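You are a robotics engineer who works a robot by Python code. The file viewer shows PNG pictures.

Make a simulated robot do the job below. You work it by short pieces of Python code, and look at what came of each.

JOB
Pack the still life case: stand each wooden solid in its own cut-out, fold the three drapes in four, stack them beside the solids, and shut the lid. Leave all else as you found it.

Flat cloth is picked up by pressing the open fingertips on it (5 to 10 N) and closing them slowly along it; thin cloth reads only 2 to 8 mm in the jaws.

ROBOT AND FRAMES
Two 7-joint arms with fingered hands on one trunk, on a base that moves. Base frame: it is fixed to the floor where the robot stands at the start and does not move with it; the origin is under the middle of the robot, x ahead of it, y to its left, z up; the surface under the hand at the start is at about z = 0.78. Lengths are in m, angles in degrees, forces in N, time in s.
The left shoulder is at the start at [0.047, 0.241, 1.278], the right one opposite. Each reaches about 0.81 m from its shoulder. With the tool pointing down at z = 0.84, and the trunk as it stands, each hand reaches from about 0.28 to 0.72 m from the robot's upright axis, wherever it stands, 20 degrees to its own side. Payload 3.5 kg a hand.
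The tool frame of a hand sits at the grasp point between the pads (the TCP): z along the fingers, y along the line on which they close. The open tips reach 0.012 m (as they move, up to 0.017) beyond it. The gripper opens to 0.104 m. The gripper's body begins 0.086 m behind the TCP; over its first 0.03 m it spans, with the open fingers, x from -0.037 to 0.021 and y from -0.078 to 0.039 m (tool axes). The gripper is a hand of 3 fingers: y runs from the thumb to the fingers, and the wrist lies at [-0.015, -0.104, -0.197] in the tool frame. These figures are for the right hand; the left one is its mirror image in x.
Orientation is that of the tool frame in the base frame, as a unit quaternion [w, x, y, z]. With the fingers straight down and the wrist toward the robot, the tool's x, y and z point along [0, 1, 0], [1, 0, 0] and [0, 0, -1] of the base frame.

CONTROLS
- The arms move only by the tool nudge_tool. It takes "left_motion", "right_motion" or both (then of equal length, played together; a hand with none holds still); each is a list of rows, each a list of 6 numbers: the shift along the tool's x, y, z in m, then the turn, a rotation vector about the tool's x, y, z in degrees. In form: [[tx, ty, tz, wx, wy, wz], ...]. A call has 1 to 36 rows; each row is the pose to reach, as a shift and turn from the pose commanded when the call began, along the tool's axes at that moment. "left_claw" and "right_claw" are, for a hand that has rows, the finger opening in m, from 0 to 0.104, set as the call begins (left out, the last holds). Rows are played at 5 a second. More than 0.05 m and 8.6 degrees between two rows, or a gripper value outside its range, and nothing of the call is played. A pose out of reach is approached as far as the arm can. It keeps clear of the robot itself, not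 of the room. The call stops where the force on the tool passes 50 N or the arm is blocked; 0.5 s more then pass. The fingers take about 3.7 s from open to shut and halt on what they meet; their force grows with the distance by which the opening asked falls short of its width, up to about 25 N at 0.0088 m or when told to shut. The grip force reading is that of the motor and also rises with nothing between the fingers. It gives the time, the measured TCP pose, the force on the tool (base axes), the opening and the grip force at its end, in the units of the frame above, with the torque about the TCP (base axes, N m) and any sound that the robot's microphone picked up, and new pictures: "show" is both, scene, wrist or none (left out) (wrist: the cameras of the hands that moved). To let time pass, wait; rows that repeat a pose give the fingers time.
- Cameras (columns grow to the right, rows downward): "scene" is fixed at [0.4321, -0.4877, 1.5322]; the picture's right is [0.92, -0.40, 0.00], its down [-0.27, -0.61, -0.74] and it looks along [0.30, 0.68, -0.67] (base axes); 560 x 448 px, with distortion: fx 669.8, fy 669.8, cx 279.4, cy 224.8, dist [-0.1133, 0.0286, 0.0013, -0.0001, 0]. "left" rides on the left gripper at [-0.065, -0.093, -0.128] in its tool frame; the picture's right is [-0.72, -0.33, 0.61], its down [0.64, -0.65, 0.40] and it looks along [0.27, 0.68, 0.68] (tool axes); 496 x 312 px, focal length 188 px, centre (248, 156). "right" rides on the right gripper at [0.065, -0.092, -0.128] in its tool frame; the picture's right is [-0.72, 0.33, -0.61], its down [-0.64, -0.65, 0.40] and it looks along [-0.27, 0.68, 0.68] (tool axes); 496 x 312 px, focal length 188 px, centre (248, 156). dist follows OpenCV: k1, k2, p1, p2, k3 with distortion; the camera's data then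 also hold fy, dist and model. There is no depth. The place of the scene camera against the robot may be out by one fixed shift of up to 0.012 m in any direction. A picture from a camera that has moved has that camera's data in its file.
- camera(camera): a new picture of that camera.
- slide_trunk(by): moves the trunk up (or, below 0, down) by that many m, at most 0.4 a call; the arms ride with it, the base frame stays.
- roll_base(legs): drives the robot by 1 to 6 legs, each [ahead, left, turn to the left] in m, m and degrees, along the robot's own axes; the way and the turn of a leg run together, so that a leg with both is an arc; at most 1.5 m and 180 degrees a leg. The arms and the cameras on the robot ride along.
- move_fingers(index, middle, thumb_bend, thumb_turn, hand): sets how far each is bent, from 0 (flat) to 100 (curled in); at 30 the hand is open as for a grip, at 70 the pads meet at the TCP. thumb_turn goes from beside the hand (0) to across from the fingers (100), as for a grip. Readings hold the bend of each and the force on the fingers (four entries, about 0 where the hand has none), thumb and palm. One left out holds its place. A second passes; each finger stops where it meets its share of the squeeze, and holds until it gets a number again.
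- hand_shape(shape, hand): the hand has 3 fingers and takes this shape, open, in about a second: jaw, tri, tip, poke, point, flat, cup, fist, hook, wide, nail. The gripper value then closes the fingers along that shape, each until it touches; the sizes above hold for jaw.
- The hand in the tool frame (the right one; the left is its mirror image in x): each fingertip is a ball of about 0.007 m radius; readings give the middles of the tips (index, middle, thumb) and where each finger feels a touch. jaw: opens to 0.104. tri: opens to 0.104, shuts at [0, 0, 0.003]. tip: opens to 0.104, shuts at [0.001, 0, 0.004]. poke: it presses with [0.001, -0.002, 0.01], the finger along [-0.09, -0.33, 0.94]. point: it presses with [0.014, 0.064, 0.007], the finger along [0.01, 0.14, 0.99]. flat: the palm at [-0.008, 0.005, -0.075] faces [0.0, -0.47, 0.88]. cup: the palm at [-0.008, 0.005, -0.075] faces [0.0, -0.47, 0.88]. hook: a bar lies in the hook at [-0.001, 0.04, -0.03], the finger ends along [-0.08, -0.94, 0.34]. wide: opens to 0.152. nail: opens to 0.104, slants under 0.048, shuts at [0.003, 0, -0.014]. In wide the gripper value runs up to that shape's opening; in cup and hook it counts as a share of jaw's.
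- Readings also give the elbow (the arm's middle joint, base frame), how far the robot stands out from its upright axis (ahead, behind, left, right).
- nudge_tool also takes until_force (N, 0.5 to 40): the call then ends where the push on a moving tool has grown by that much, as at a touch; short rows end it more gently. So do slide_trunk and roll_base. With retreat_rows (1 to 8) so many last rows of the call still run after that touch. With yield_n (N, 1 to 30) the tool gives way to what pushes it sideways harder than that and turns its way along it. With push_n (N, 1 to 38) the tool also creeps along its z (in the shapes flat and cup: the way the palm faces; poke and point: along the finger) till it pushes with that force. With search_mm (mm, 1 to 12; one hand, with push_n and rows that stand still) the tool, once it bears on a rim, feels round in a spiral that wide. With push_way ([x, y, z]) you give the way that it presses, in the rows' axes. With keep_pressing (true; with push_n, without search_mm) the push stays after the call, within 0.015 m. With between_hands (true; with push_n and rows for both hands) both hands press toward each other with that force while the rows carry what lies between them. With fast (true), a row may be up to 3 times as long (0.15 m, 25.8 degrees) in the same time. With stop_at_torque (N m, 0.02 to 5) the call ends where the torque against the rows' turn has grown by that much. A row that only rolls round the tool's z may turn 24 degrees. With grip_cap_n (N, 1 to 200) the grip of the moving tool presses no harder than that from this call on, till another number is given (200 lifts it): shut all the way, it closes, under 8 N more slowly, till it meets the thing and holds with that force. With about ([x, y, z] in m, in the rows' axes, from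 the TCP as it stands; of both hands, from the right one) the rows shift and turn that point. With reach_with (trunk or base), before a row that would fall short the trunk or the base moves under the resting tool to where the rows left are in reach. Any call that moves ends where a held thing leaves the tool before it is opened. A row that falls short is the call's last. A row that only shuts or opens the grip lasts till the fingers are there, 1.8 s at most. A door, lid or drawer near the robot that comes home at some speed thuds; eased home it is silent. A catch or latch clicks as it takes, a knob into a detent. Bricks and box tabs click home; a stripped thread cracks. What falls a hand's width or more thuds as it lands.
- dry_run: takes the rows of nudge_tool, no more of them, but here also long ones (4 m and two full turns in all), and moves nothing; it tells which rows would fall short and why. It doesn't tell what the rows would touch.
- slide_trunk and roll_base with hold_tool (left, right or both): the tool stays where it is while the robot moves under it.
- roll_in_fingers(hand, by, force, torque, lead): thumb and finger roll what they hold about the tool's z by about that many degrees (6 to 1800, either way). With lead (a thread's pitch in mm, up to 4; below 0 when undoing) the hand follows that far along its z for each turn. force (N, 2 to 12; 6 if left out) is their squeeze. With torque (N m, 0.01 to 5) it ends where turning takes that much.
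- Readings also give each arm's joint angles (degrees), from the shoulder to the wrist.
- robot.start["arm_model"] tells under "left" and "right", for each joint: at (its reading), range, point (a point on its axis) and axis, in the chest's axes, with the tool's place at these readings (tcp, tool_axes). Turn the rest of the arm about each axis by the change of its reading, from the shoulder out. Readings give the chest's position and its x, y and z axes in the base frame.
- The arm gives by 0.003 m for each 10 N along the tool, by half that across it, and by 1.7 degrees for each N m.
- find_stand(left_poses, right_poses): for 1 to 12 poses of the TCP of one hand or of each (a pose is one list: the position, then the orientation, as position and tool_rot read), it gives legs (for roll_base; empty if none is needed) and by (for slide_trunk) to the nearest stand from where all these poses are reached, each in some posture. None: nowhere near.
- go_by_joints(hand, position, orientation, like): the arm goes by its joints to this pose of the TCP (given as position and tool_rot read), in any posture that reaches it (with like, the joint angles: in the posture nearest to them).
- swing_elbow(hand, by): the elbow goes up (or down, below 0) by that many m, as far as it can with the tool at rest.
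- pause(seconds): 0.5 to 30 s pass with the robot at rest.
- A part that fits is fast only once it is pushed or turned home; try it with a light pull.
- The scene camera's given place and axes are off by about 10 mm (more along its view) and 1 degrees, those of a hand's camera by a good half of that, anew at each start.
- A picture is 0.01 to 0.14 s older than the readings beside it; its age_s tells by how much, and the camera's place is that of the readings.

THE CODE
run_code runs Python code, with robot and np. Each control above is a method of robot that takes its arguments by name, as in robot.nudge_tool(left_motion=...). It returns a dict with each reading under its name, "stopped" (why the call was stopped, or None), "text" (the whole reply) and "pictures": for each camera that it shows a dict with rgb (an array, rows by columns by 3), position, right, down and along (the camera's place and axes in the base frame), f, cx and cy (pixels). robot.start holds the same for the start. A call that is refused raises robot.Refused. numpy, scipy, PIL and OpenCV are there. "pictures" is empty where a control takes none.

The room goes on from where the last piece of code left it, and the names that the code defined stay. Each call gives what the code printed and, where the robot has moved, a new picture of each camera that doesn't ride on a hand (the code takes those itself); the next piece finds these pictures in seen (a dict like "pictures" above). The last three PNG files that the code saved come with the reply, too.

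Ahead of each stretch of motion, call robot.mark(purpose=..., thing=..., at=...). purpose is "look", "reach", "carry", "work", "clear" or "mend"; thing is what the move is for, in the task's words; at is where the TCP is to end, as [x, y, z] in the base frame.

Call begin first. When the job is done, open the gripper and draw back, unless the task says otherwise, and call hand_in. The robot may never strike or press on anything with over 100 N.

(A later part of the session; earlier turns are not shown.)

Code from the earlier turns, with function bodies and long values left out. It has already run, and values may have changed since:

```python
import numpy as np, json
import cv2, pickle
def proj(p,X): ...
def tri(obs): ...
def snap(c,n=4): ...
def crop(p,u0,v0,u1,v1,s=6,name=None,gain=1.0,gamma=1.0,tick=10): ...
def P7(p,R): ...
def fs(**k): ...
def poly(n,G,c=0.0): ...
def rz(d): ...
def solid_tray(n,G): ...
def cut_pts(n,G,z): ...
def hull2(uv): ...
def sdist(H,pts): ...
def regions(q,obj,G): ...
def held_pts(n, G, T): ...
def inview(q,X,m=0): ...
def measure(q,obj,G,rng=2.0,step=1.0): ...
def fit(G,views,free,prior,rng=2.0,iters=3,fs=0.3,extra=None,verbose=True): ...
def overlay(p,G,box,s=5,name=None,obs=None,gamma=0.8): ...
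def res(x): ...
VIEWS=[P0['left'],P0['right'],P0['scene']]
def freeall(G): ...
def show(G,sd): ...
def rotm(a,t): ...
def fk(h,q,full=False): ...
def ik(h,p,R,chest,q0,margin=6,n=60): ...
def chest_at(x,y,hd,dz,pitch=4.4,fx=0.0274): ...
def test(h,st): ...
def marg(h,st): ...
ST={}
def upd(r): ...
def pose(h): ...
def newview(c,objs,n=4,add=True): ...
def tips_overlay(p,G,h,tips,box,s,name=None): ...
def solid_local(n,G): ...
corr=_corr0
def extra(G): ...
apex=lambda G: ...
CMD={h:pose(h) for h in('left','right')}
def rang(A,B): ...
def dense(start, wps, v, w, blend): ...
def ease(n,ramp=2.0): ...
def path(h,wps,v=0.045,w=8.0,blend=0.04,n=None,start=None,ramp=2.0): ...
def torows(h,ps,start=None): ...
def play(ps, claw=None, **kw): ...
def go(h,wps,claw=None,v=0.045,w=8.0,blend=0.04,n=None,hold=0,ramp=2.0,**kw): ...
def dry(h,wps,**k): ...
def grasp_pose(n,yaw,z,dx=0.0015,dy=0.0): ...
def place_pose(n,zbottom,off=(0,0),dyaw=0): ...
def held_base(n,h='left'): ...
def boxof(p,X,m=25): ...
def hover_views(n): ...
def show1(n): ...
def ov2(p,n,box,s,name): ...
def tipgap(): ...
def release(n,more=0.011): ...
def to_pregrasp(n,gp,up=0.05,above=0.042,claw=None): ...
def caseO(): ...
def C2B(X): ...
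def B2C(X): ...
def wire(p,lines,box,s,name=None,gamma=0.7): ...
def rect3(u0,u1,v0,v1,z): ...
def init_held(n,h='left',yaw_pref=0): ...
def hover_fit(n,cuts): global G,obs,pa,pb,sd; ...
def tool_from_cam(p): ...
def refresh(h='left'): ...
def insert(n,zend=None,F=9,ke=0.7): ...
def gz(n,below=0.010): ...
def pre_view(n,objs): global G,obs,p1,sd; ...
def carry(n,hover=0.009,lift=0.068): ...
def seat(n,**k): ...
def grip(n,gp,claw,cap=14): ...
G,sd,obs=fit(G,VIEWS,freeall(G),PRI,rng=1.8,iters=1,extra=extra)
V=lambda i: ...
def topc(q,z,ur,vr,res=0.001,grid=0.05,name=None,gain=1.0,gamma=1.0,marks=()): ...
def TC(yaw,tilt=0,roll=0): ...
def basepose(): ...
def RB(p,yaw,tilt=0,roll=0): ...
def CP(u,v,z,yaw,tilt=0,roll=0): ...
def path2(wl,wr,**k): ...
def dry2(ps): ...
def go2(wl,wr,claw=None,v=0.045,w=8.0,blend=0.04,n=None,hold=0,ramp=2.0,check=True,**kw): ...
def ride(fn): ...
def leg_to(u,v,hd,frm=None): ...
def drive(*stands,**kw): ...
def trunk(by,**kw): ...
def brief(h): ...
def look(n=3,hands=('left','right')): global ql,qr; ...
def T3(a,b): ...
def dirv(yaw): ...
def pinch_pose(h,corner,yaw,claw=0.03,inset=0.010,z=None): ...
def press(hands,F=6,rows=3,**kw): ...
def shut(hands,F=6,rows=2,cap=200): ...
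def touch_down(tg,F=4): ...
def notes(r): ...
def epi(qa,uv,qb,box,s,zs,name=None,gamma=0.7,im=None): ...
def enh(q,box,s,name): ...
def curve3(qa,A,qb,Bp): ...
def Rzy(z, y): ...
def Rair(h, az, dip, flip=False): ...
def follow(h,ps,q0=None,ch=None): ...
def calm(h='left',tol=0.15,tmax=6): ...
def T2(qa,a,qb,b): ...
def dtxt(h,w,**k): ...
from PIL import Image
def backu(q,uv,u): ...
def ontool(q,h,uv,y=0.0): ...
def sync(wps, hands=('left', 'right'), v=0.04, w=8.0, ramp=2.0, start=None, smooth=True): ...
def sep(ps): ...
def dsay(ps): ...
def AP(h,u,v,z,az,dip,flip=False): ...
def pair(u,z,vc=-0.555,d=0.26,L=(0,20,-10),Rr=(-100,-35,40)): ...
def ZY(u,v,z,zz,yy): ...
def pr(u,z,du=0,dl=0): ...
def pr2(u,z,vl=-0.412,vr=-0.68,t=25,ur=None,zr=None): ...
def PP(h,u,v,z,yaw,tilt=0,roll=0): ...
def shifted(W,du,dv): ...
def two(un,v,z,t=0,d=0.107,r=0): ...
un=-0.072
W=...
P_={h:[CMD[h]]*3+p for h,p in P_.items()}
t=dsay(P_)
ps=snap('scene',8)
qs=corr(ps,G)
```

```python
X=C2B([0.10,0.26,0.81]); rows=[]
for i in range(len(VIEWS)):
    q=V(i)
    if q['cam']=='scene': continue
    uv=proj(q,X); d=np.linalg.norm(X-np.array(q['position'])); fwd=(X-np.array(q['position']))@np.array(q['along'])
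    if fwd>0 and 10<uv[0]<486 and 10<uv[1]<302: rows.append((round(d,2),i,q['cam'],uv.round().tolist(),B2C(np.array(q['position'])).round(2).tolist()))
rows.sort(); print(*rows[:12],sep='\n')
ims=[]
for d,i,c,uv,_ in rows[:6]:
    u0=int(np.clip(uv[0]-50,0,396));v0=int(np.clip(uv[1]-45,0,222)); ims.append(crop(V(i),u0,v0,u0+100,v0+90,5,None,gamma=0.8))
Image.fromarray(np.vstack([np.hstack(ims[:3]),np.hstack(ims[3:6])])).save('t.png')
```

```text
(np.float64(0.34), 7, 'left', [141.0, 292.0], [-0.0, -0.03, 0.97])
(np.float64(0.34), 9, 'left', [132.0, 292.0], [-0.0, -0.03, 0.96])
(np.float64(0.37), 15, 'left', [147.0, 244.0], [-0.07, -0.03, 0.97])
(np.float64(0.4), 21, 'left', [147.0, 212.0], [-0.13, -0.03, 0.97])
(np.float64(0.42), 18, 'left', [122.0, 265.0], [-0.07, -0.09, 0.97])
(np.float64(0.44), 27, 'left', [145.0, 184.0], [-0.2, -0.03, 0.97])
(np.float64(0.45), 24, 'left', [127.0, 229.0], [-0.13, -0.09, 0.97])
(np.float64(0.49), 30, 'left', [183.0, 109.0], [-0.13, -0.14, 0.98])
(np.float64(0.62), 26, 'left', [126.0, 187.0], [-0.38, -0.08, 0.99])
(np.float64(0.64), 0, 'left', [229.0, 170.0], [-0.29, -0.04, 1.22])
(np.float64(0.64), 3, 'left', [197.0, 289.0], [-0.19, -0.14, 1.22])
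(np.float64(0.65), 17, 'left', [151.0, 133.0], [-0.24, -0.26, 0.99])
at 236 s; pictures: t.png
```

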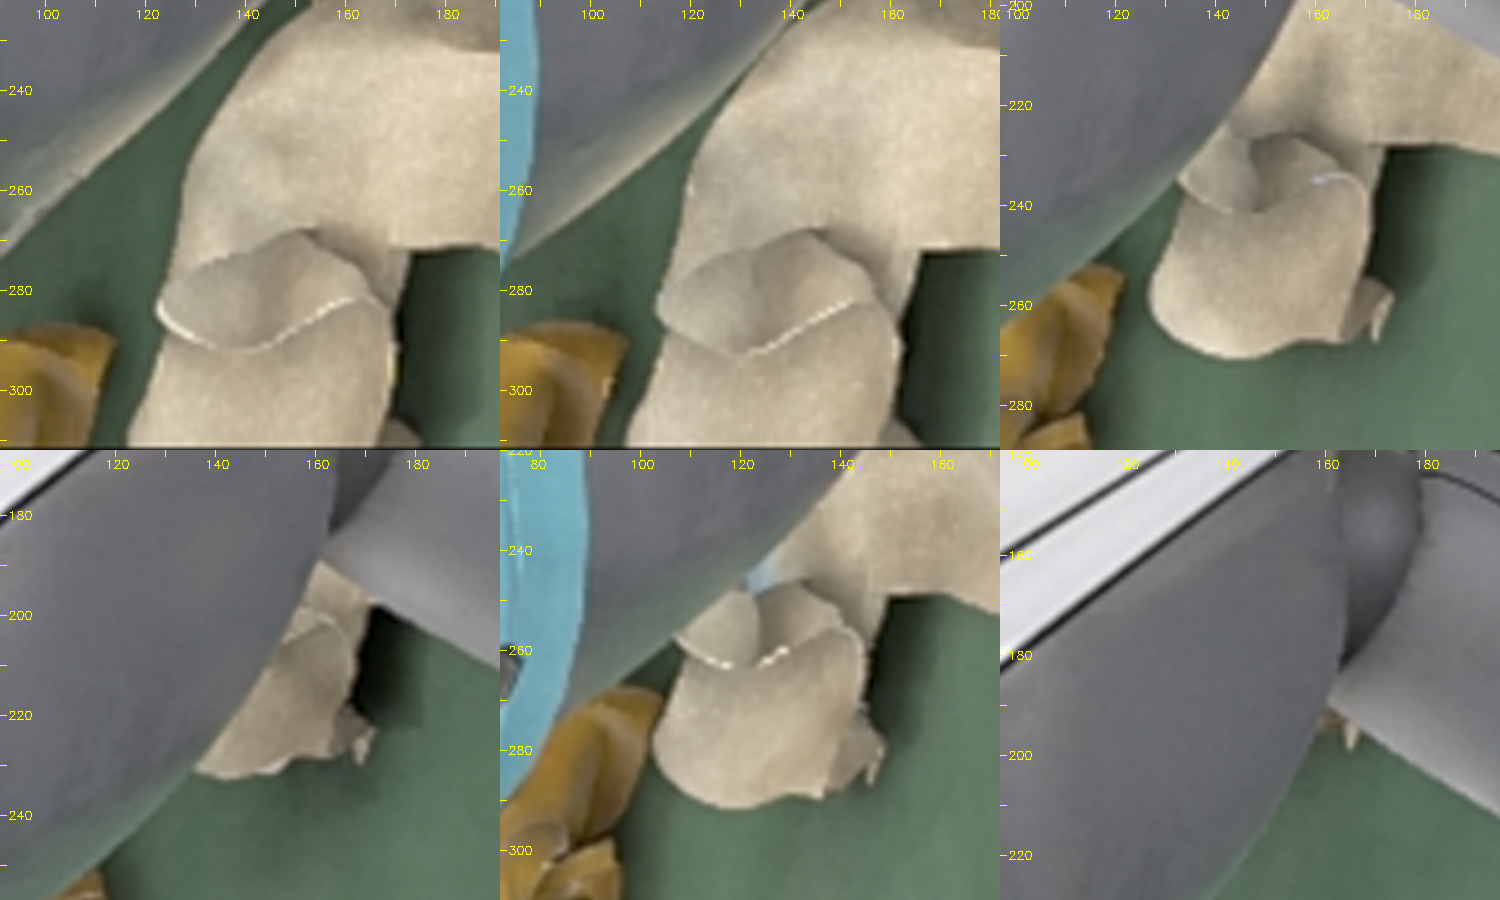

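```python
q7,q9,q15,q18=V(7),V(9),V(15),V(18)
def TN(obs):
    X,e=tri(obs); return B2C(X).round(4).tolist(),np.abs(np.array(e)).max().round(1)
print('top',TN([(q7,(123,283)),(q15,(132,234)),(q18,(106,257))]))
for s in((300,171),(294,176),(303,172),(293,180)): print(s,TN([(q7,(123,283)),(q15,(132,234)),(q18,(106,257)),(qs,s)]))
print('edge mid',TN([(q7,(140,292)),(q15,(146,241.5)),(q18,(120,263.5))]))
print('edge low',TN([(q7,(165,282)),(q15,(166,234)),(q18,(141,255.5))]))
print('back',TN([(q7,(153,268)),(q15,(154,225.5)),(q18,(131,245.5))]))
print('crease',TN([(q7,(143,272)),(q18,(121,248))]))
print('foot',TN([(q15,(172.5,267)),(q18,(146.5,286.5))]))
im=None
for uv in [(123,283),(140,292),(165,282),(153,268),(143,272)]:
    im=epi(q7,np.array(uv,float),qs,(265,155,335,215),14,np.arange(0.79,0.87,0.01),None,0.75,im)
Image.fromarray(im).save('t.png')
```

```text
top ([0.1063, 0.2467, 0.8405], np.float64(0.7))
(300, 171) ([0.1035, 0.2407, 0.8429], np.float64(1.0))
(294, 176) ([0.0893, 0.2155, 0.8542], np.float64(5.4))
(303, 172) ([0.1056, 0.2419, 0.8416], np.float64(2.5))
(293, 180) ([0.0827, 0.2018, 0.8598], np.float64(6.9))
edge mid ([0.0927, 0.2397, 0.8224], np.float64(0.5))
edge low ([0.0936, 0.2163, 0.8036], np.float64(0.7))
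back ([0.118, 0.233, 0.8117], np.float64(1.8))
crease ([0.1034, 0.2129, 0.8351], np.float64(0.9))
foot ([0.0604, 0.2488, 0.7736], np.float64(0.3))
at 236 s; pictures: t.png
```

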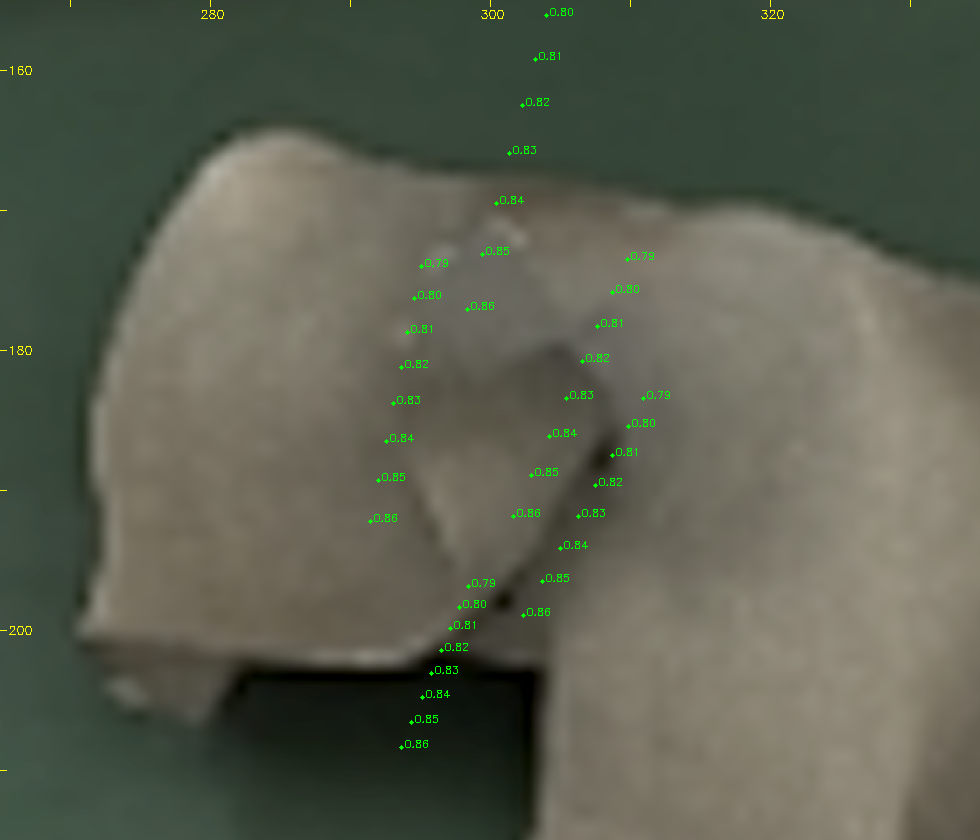

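```python
cb=(0.054,0.129); yawb=9
Pb=pinch_pose('left',cb,yawb,0.058,0.013,z=0.85)
wl=[CP(-0.02,0.03,0.93,-20,8,0),Pb]
print(B2C(Pb[0]).round(3),dtxt('left',wl+[pinch_pose('left',cb,yawb,0.058,0.013,z=0.79)]))
P_=sync([(w,) for w in wl],hands=('left',),v=0.042); t=dsay(P_); print(t,len(P_['left']))
if t=='OK':
    robot.mark(purpose='reach',thing='beige drape',at=pinch_pose('left',cb,yawb,0.058,0.013,z=0.792)[0].tolist())
    play(P_,{'left':0.058})
    look(4)
    crop(ql,0,0,496,312,2.4,'l.png',tick=50,gamma=0.9)
    topc(ql,0.783,(-0.02,0.26),(0.02,0.36),0.0004,0.05,'t.png',gamma=0.9)
```

```text
[0.103 0.135 0.85 ] OK
OK 14
left t=238.8 uvz=[0.1015 0.1359 0.8479] yaw=9.1 err=[-1.2  1.4 -2.1]/0.2 F=[0.0, -0.7, -0.7] w=0.0581 g=0.0 ff=[0.0, 0.0, 0.0, 0.1, 0.0, 0.0] stop=
at 239 s; pictures: scene, l.png, t.png
```

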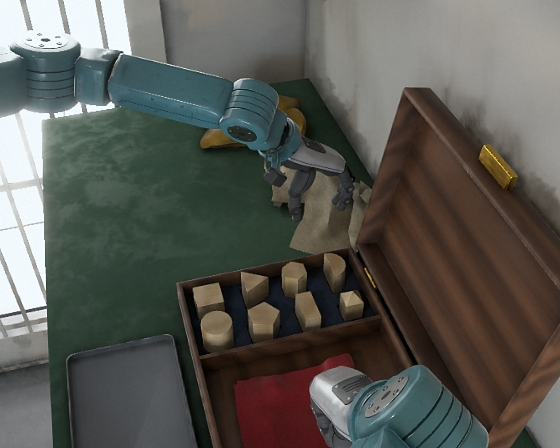

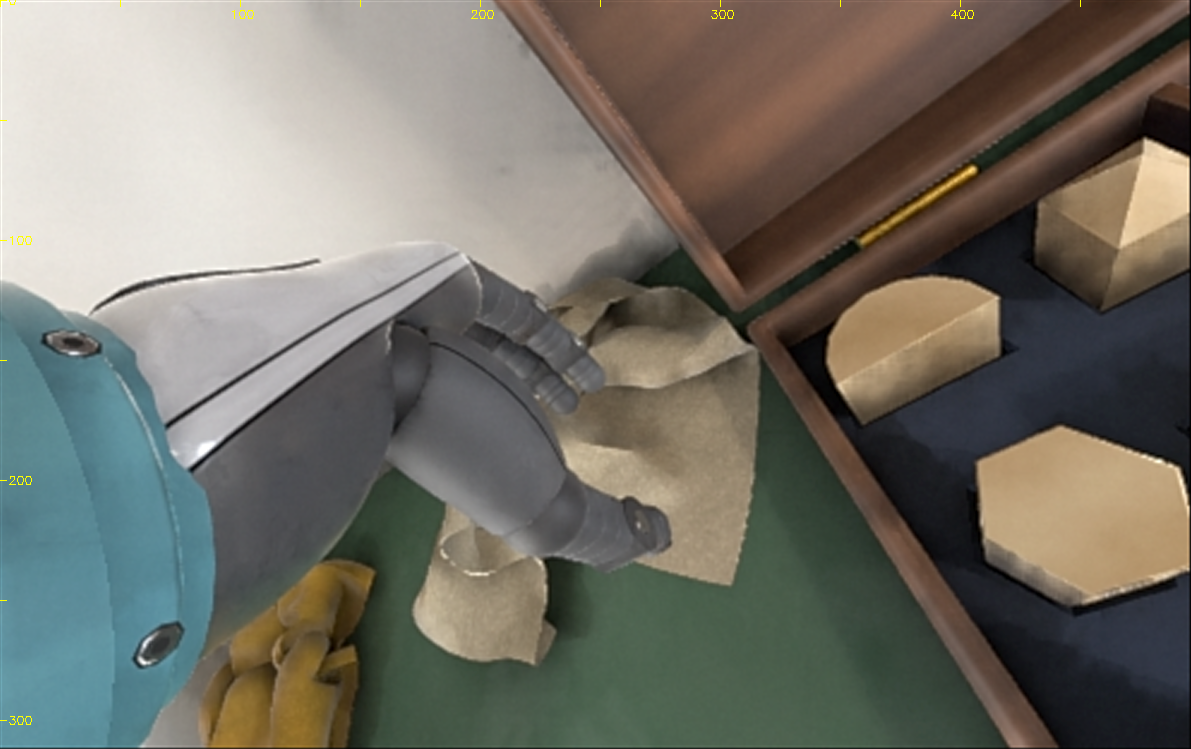

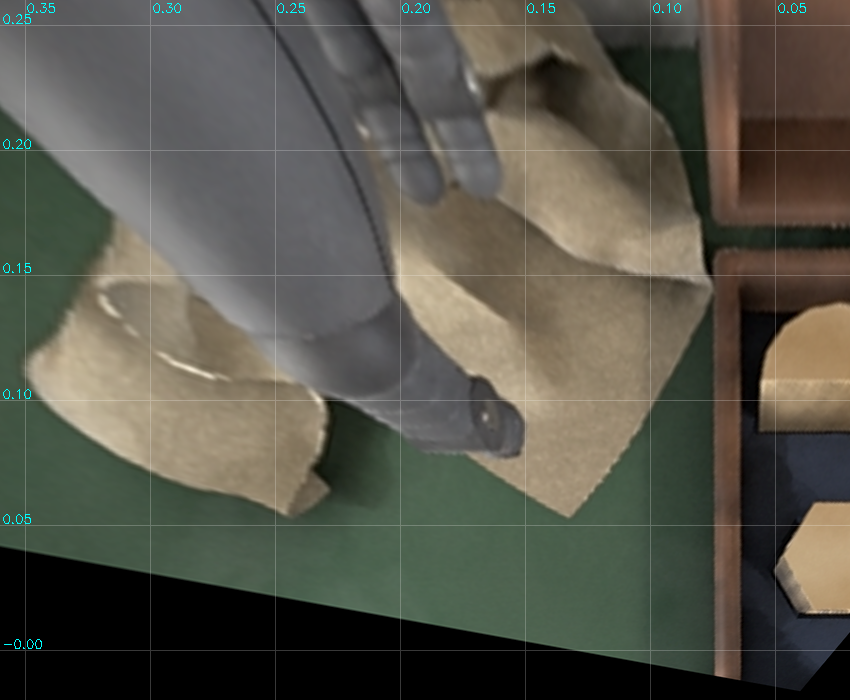

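```python
cb=(0.053,0.1315); yawb=12
W=[(pinch_pose('left',cb,yawb,0.054,0.012,z=0.815),),(pinch_pose('left',cb,yawb,0.054,0.012,z=0.796),)]
P_=sync(W,hands=('left',),v=0.016); print(dsay(P_))
play(P_,{'left':0.054})
robot.mark(purpose='work',thing='beige drape',at=W[-1][0][0].tolist())
press(['left'],F=6,rows=3)
if ST['left_contact_force'][2]<4: press(['left'],F=6,rows=3)
shut(['left'],F=5,rows=2,cap=7)
look(3); crop(ql,170,100,370,290,5,'l.png',gamma=0.9); print(ST['left_fingertips'])
```

```text
OK
left t=240.2 uvz=[0.0977 0.1409 0.7934] yaw=12.0 err=[-0.7  1.9 -2.6]/0.1 F=[1.4, -0.1, 0.6] w=0.0542 g=0.0 ff=[0.0, 0.0, 0.0, 0.1, 0.1, 0.0] stop=
left t=241.0 uvz=[0.0982 0.1409 0.7921] yaw=12.0 err=[0. 0. 0.]/0.0 F=[1.1, -0.1, 5.4] w=0.0543 g=0.1 ff=[0.0, 0.0, 0.0, 0.0, 0.0, 0.1] stop=
left t=244.1 uvz=[0.0982 0.1414 0.7917] yaw=12.0 err=[0. 0. 0.]/0.0 F=[0.9, 1.7, 4.2] w=0.0077 g=6.6 ff=[0.0, 0.0, 0.1, 0.0, 0.0, 0.0] stop=
[[-0.0065, 0.0131, 0.0022], [0.0099, 0.0005, 0.0047], [-0.0008, -0.0063, 0.0009]]
at 245 s; pictures: scene, l.png
```

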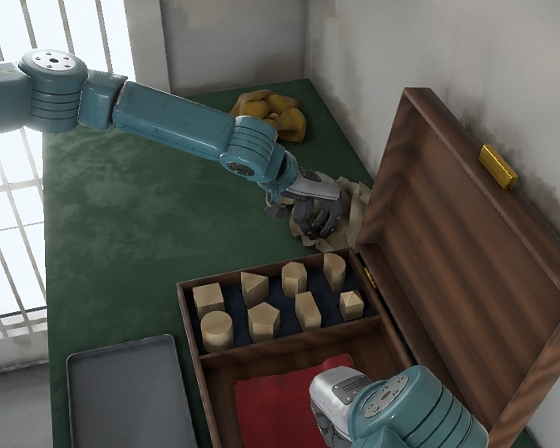

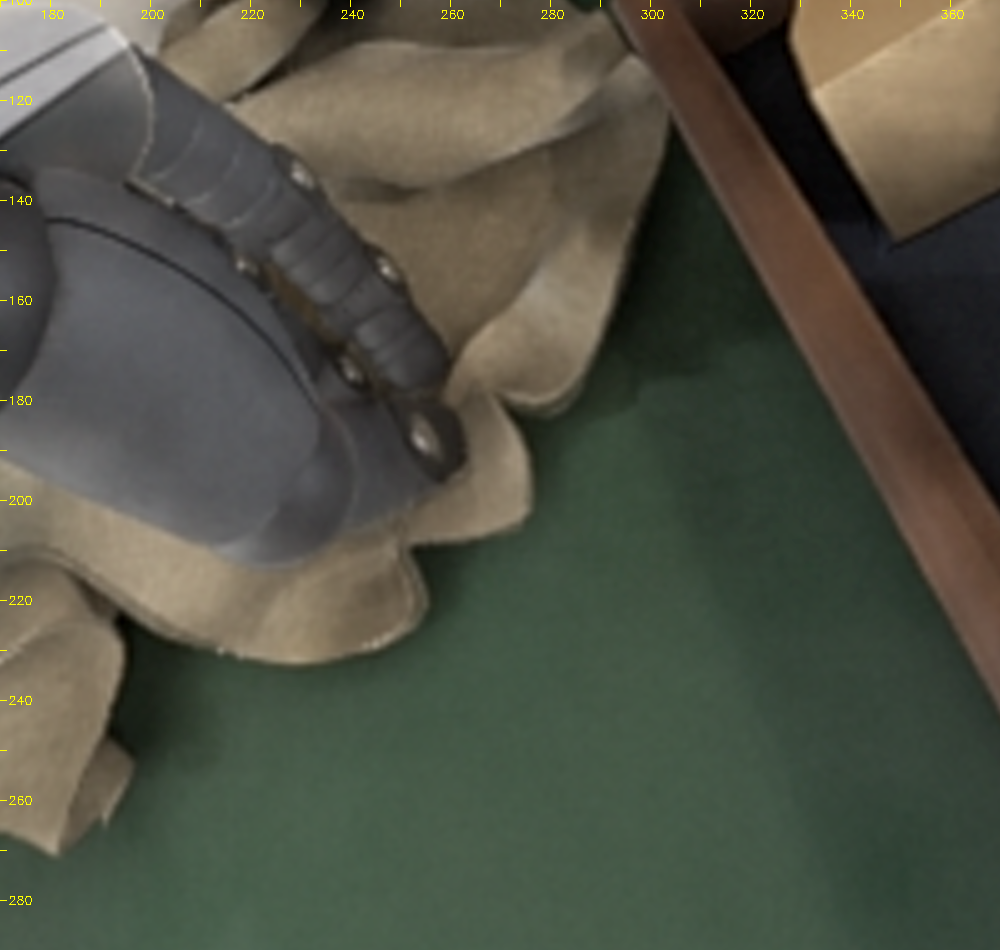

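```python
W=[(CP(0.095,0.145,0.83,12,0,0),),(CP(0.06,0.165,0.95,8,12,0),)]
P_=sync(W,hands=('left',),v=0.025); print(dsay(P_))
robot.mark(purpose='carry',thing='beige drape',at=W[-1][0][0].tolist())
play(P_)
look(3); crop(ql,0,0,496,312,2.4,'l.png',tick=50,gamma=0.9); print(ST['left_fingertips'])
```

```text
OK
left t=245.8 uvz=[0.0923 0.1461 0.8439] yaw=12.0 err=[0. 0. 0.]/0.0 F=[0.4, -0.3, 0.3] w=0.0001 g=0.1 ff=[0.0, 0.0, 0.0, 0.0, 0.0, 0.0] stop=stopped in row 4 (left hand): the held thing left the tool; the comman
  ! stops so far: 1, the hardest at 62 N
[[-0.0063, 0.0148, 0.0047], [0.0105, 0.0006, 0.004], [-0.0013, -0.007, 0.0026]]
at 246 s; pictures: scene, l.png
```

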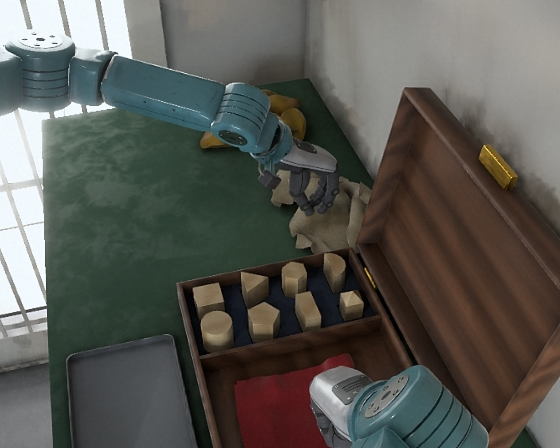

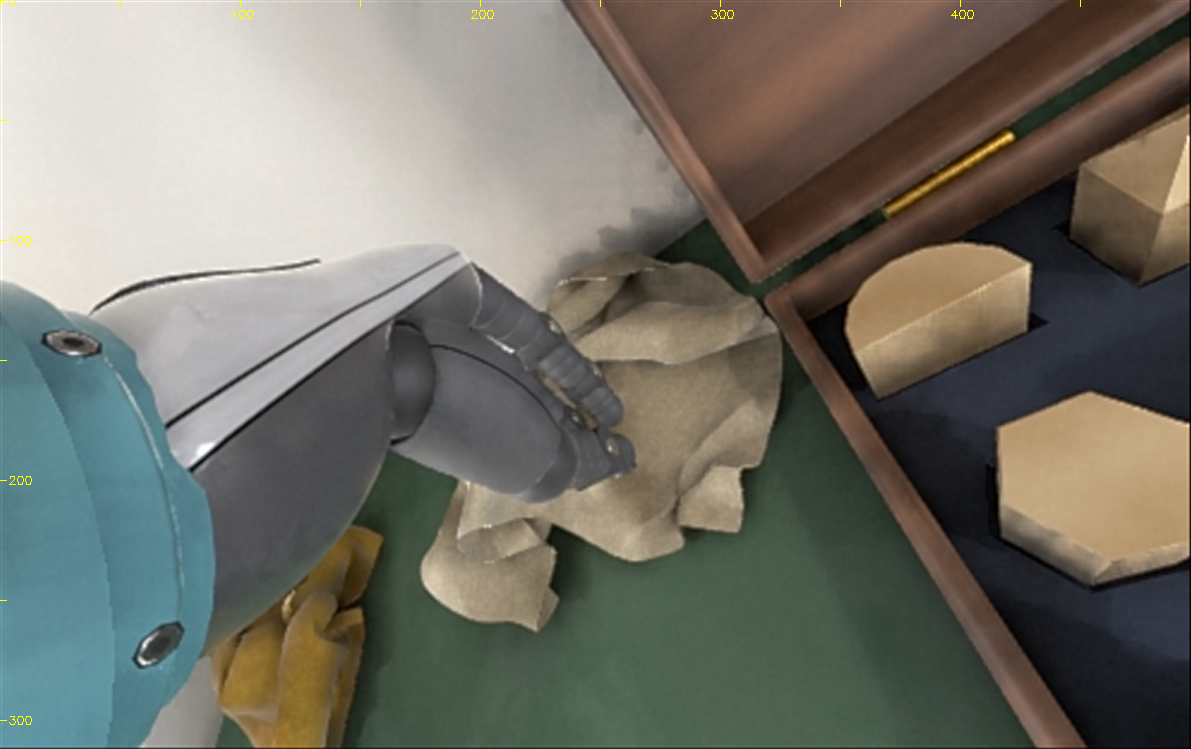

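```python
look(8); ps=snap('scene',8); qs=corr(ps,G)
crop(ql,230,130,340,250,9,'l.png',gamma=0.9)
crop(qs,280,195,360,260,12,'s.png',gamma=0.75)
topc(ql,0.786,(0.02,0.22),(0.04,0.26),0.00025,0.02,'t.png',gamma=0.9)
print(ST['left_finger bends'] if 'left_finger bends' in ST else [k for k in ST if k.startswith('left')])
```

```text
['left_position', 'left_tool_rot', 'left_contact_force', 'left_wrist_torque', 'left_width', 'left_grasp_force', 'left_shape', 'left_bend', 'left_finger forces', 'left_fingertips', 'left_joint angles', 'left_elbow', "left joints allow a turn about the tool's z of", 'left_mean force', 'left_touch']
at 246 s; pictures: l.png, s.png, t.png
```

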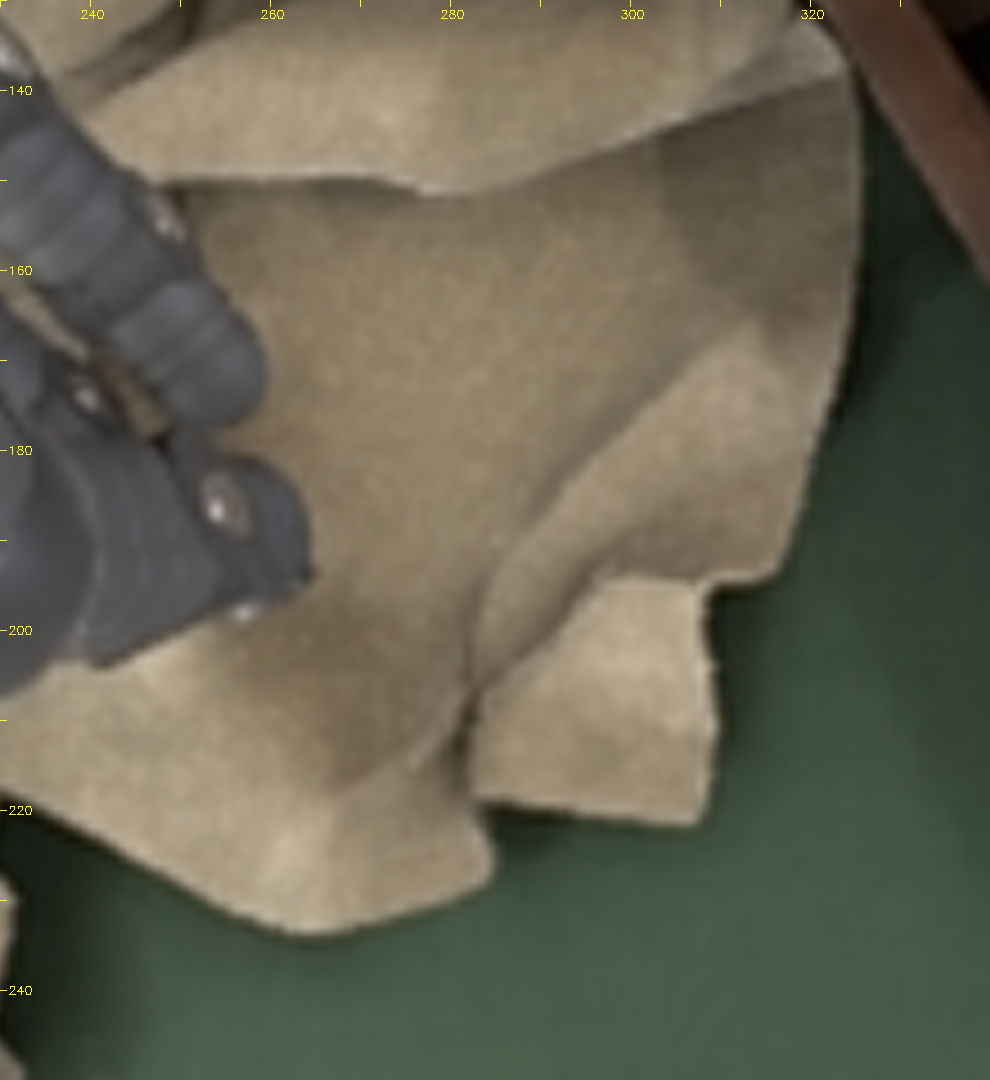

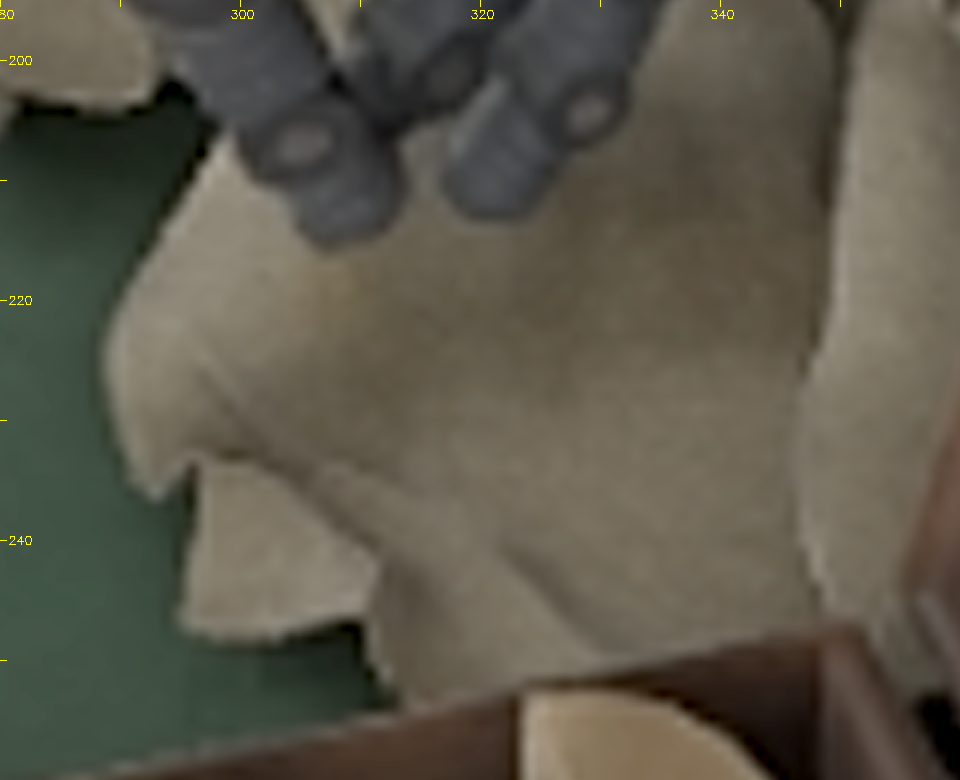

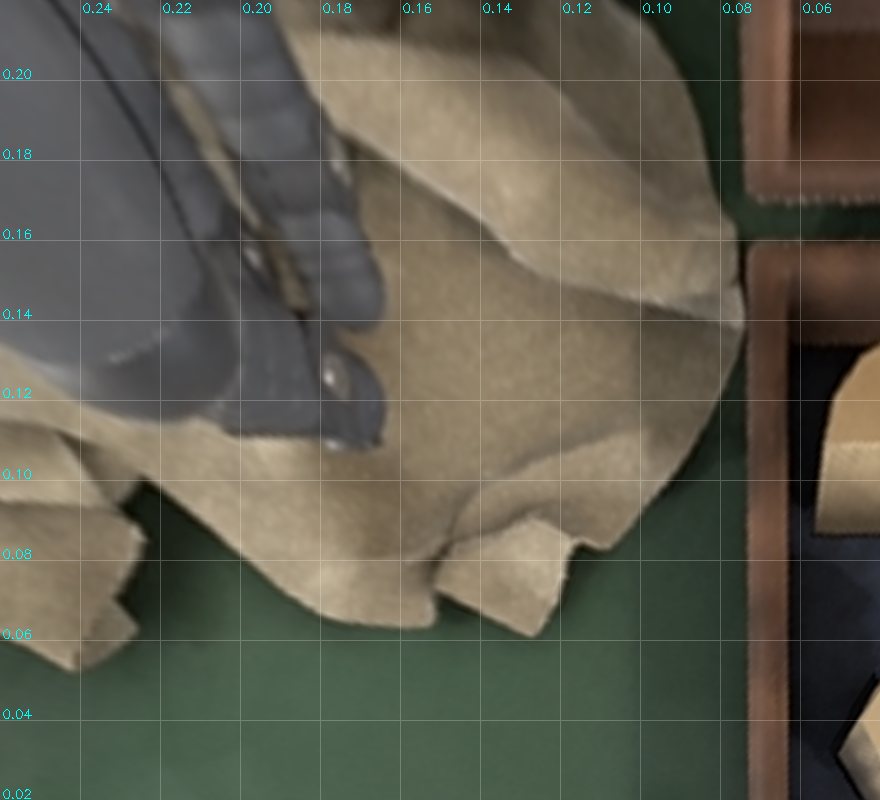

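```python
for nm,a,b in [('corner',(307.5,221.5),(294.8,247)),('left of tab',(282.5,218.5),(296.5,233.5)),('right of tab',(308.5,196),(310.5,246)),('left lobe',(284.5,227.5),(293,236.5)),('right lobe',(316.5,193.5),(314,254)),('left bulge',(263,233.5),(289,224))]:
    print(nm,T2(ql,a,qs,b))
print(ST['left_bend'])
```

```text
corner ([0.0622, 0.1284, 0.7808], [0.0, 0.1, 0.1, -0.0])
left of tab ([0.0719, 0.1505, 0.7882], [0.2, 0.3, 0.2, -0.1])
right of tab ([0.0835, 0.1156, 0.7887], [-0.4, -0.7, -0.4, 0.3])
left lobe ([0.0672, 0.1567, 0.7766], [-0.2, -0.4, -0.3, 0.1])
right lobe ([0.0881, 0.1102, 0.7748], [-0.4, -0.6, -0.4, 0.2])
left bulge ([0.068, 0.182, 0.782], [-0.1, -0.2, -0.1, 0.1])
[64.0, 71.0, 71.0, 100.0]
at 246 s; pictures: none, as the robot has not moved
```

```python
W=[(PP('left',0.085,0.21,0.868,3),),(PP('left',0.083,0.268,0.858,-5),)]
print(dsay(sync(W+[(PP('left',0.083,0.268,0.79,-5),)],hands=('left',))))
P_=sync(W,hands=('left',),v=0.03); t=dsay(P_); print(t)
if t=='OK':
    robot.mark(purpose='mend',thing='beige drape',at=C2B([0.083,0.268,0.795]).tolist())
    q7=ql
    play(P_,{'left':0.052})
    look(4); crop(ql,170,100,370,290,5,'l.png',gamma=0.9)
    topc(ql,0.80,(0.0,0.2),(0.16,0.38),0.00025,0.02,'t.png',gamma=0.9,marks=[(0.051,0.27),(0.115,0.265)])
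```

```text
OK
OK
left t=247.8 uvz=[0.083  0.2656 0.8582] yaw=-4.8 err=[ 0.1 -0.4  0.2]/0.3 F=[0.6, 0.2, -0.5] w=0.0505 g=0.1 ff=[0.1, 0.0, 0.0, 0.0, 0.1, 0.0] stop=
at 248 s; pictures: scene, l.png, t.png
```

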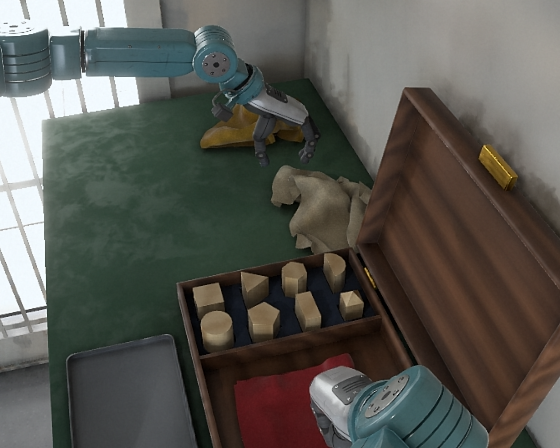

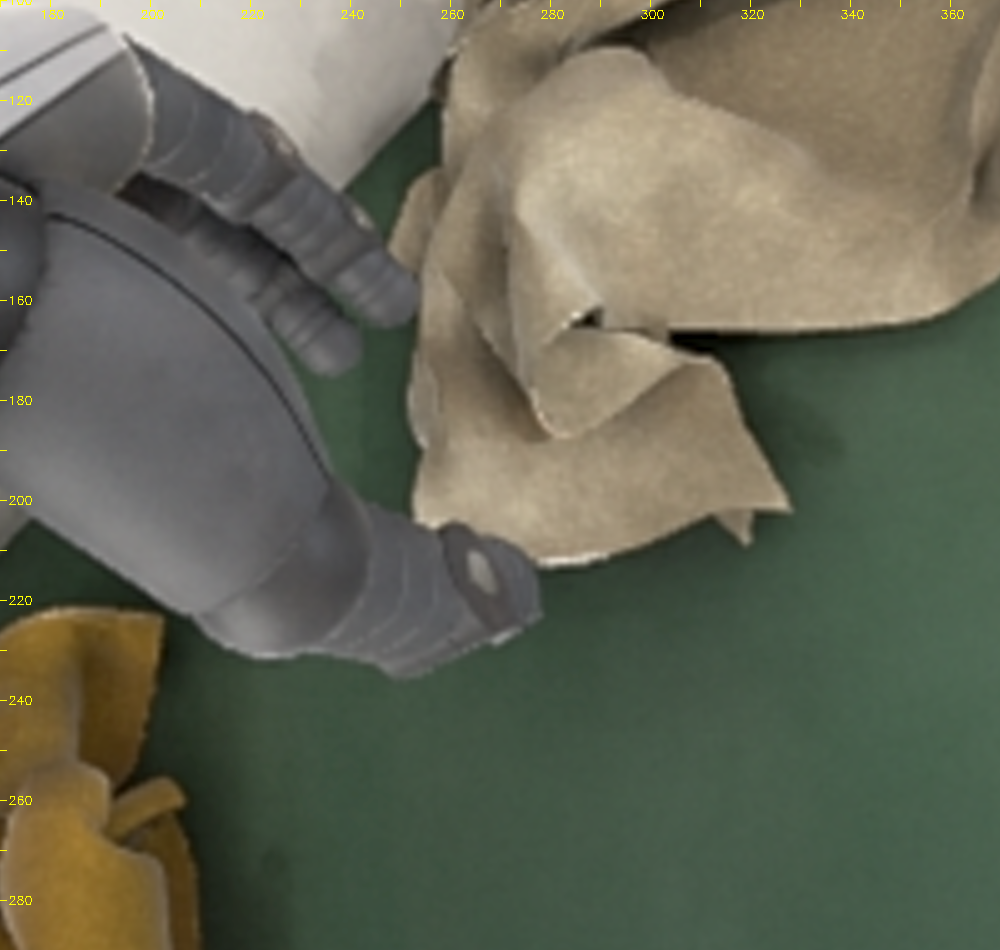

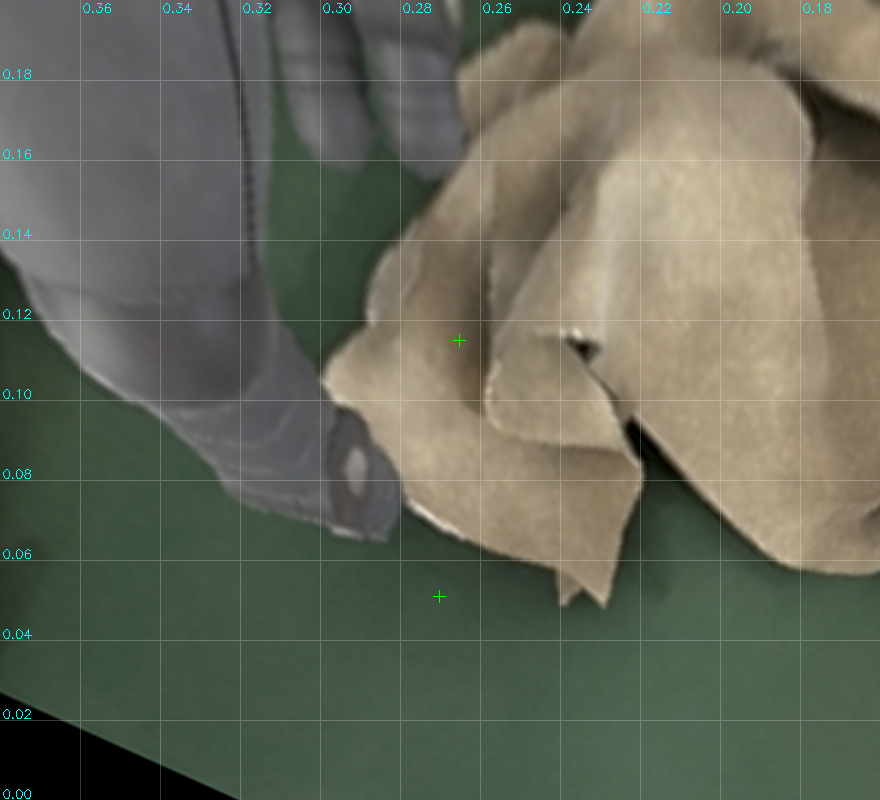

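```python
look(8); ps=snap('scene',8); qs=corr(ps,G)
a=crop(ql,240,150,345,230,8,None,gamma=0.9); b=crop(q7,160,200,265,280,8,None,gamma=0.9)
Image.fromarray(np.vstack([a,b])).save('l.png')
crop(qs,262,158,322,215,15,'s.png',gamma=0.75)
print('corner',T2(ql,(328.5,202.5),qs,(270.3,200)),T2(ql,(328.5,202.5),q7,(224,262.5)))
print('under',T2(ql,(319.5,209.5),qs,(273,205)),T2(ql,(319.5,209.5),qs,(279,206.5)))
```

```text
corner ([0.0485, 0.2292, 0.8], [-0.5, -0.5, -0.3, 0.2]) ([0.0489, 0.2293, 0.7987], [-0.4, -0.4, 0.2, 0.4])
under ([0.0575, 0.2433, 0.7754], [-0.0, -0.0, -0.0, 0.0]) ([0.0651, 0.245, 0.7663], [-2.7, -2.7, -2.0, 1.1])
at 248 s; pictures: l.png, s.png
```

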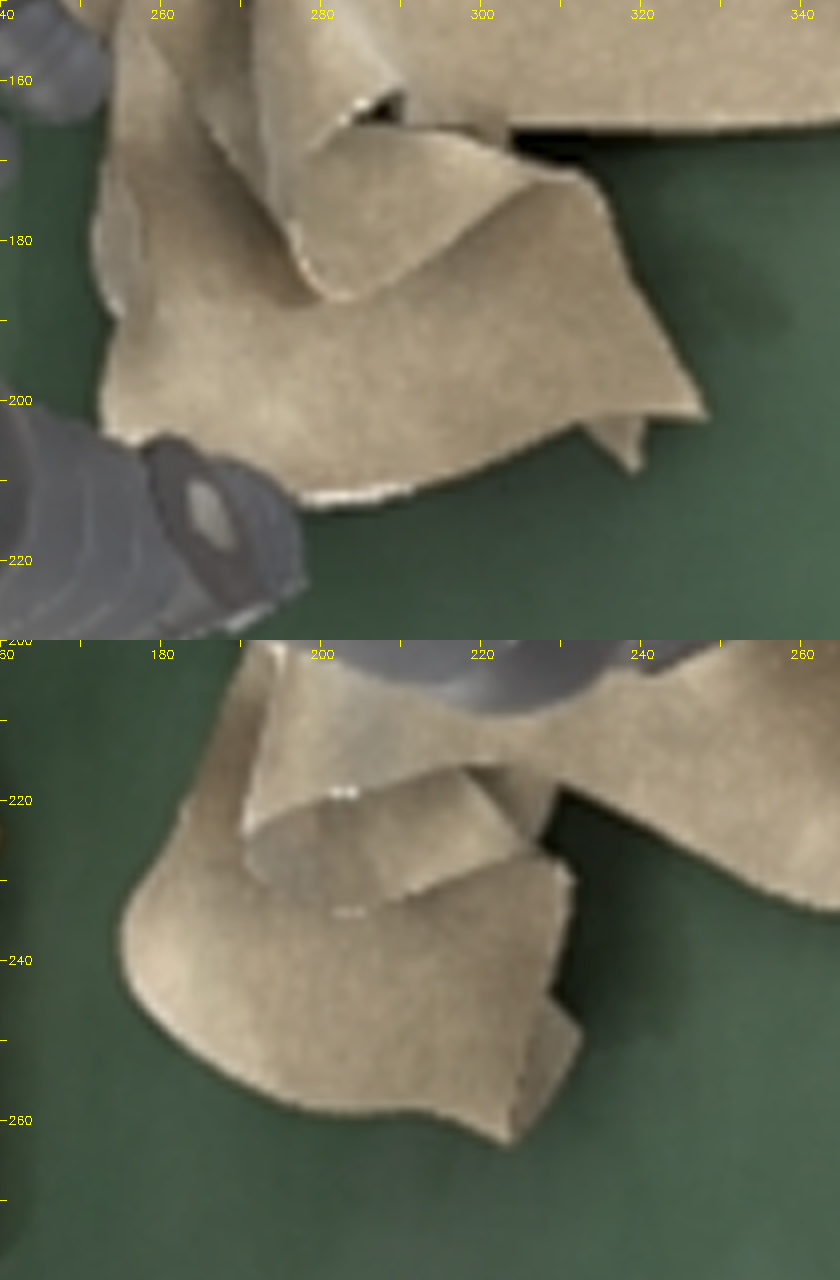

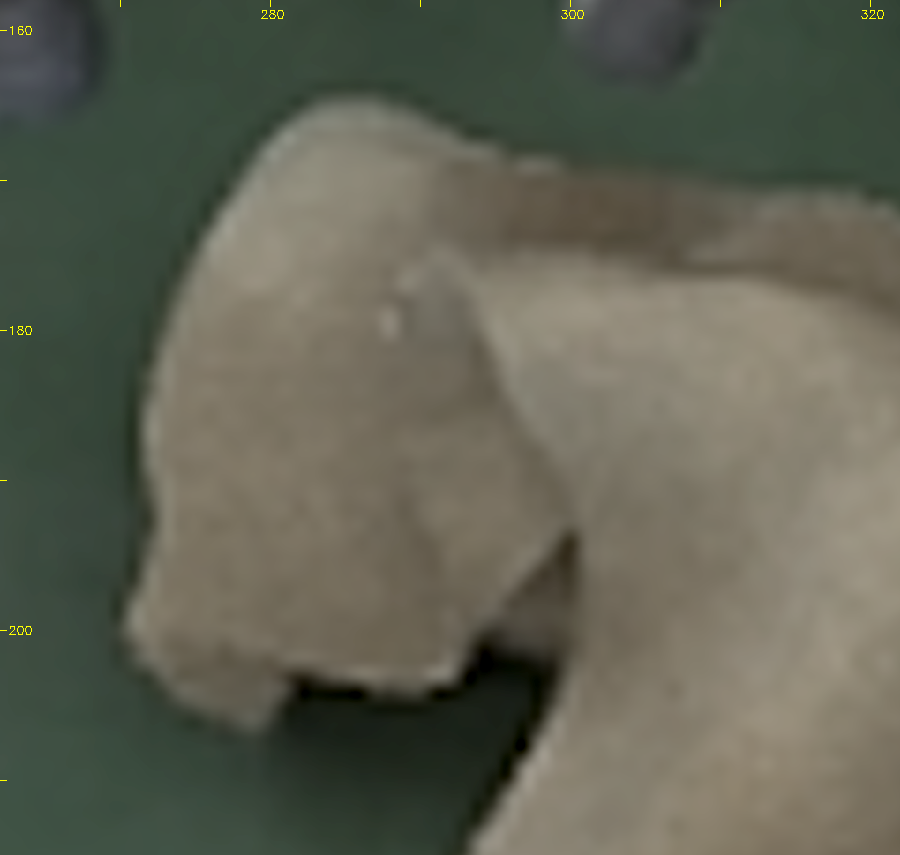

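```python
qH=ql
W=[(PP('left',0.035,0.25,0.852,8,20),),(PP('left',0.012,0.228,0.822,18,42),)]
P_=sync(W,hands=('left',),v=0.025); t=dsay(P_); print(t,follow('left',P_['left']))
R=W[-1][0][1]; print('cam',B2C(W[-1][0][0]+R@np.array([-0.065,-0.093,-0.128])).round(3),'wrist',B2C(W[-1][0][0]+R@np.array([0.015,-0.104,-0.197])).round(3))
if t=='OK':
    robot.mark(purpose='mend',thing='beige drape',at=C2B([0.066,0.243,0.803]).tolist())
    play(P_,{'left':0.03})
    look(6); crop(ql,170,90,370,260,5.5,'l.png',gamma=0.8); print(B2C(np.array(ST['left_elbow'])).round(3))
```

```text
OK (array([ 40.,  61., -63., 101., -34., -56., 109.]), 0)
cam [-0.114  0.116  0.855] wrist [-0.191  0.176  0.899]
left t=250.0 uvz=[0.0129 0.2255 0.8222] yaw=17.9 err=[ 0.2 -0.7  0.2]/0.3 F=[1.9, 1.9, -0.5] w=0.0298 g=0.0 ff=[0.0, 0.0, 0.0, 0.1, 0.1, 0.0] stop=
[-0.397  0.32   1.02 ]
at 250 s; pictures: scene, l.png
```

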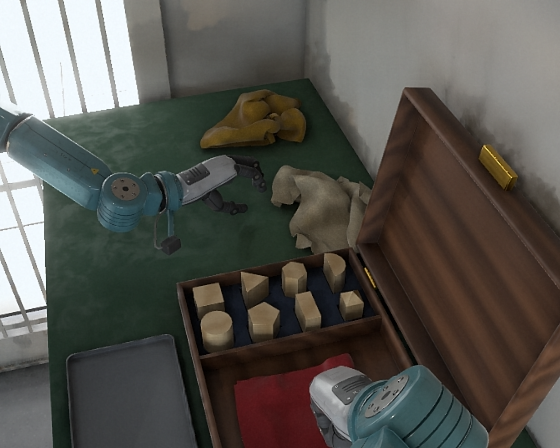

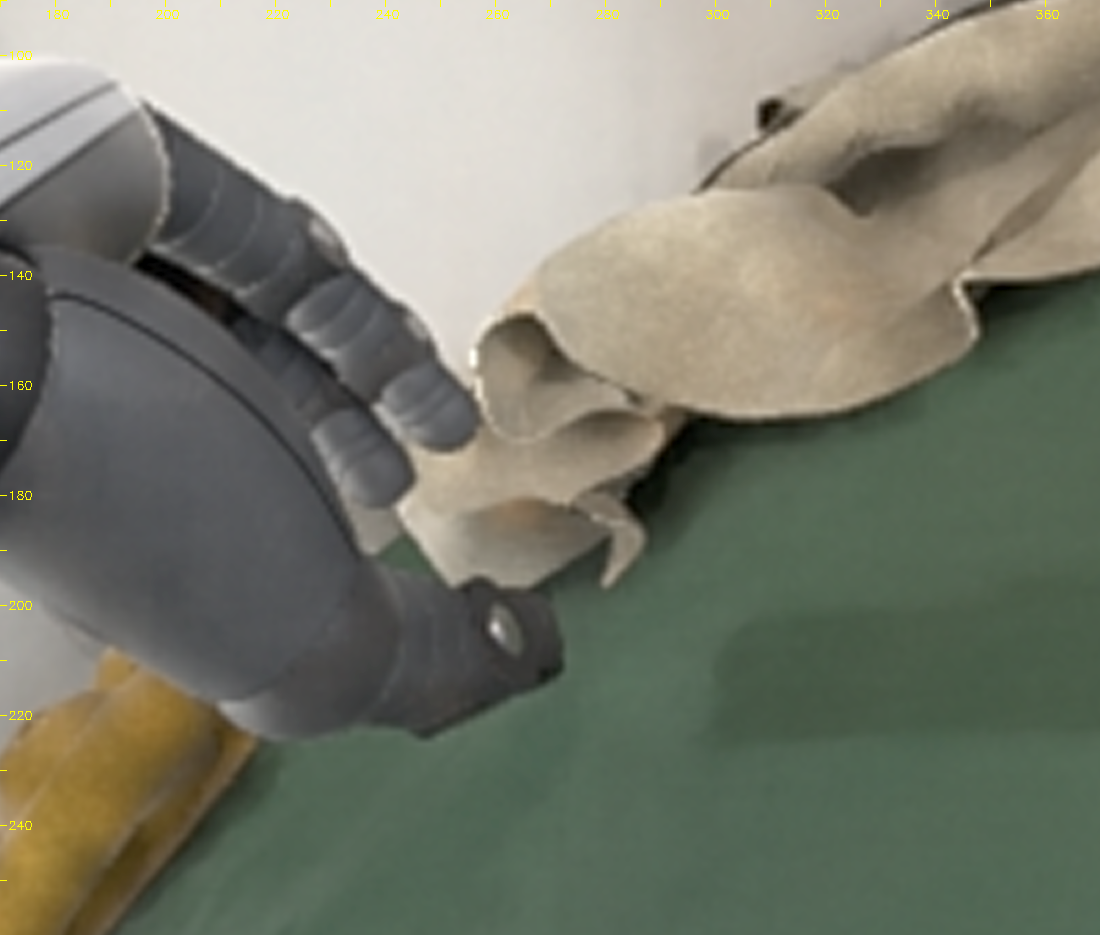

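```python
look(10)
o=crop(ql,230,150,305,210,14,None,gamma=0.9)
for X,c in [((0.0487,0.2292,0.7995),(255,0,0)),((0.056,0.241,0.781),(0,0,255))]:
    p=(proj(ql,C2B(X))-(230,150))*14; cv2.circle(o,(int(p[0]),int(p[1])),5,c,1)
for uv in [(312,203),(300,209),(285,212),(253,203),(316,174)]:
    o=epi(qH,np.array(uv,float),ql,(230,150,305,210),14,np.arange(0.78,0.835,0.01),None,0.9,o)
Image.fromarray(o).save('l.png')
```

```text
at 250 s; pictures: l.png
```

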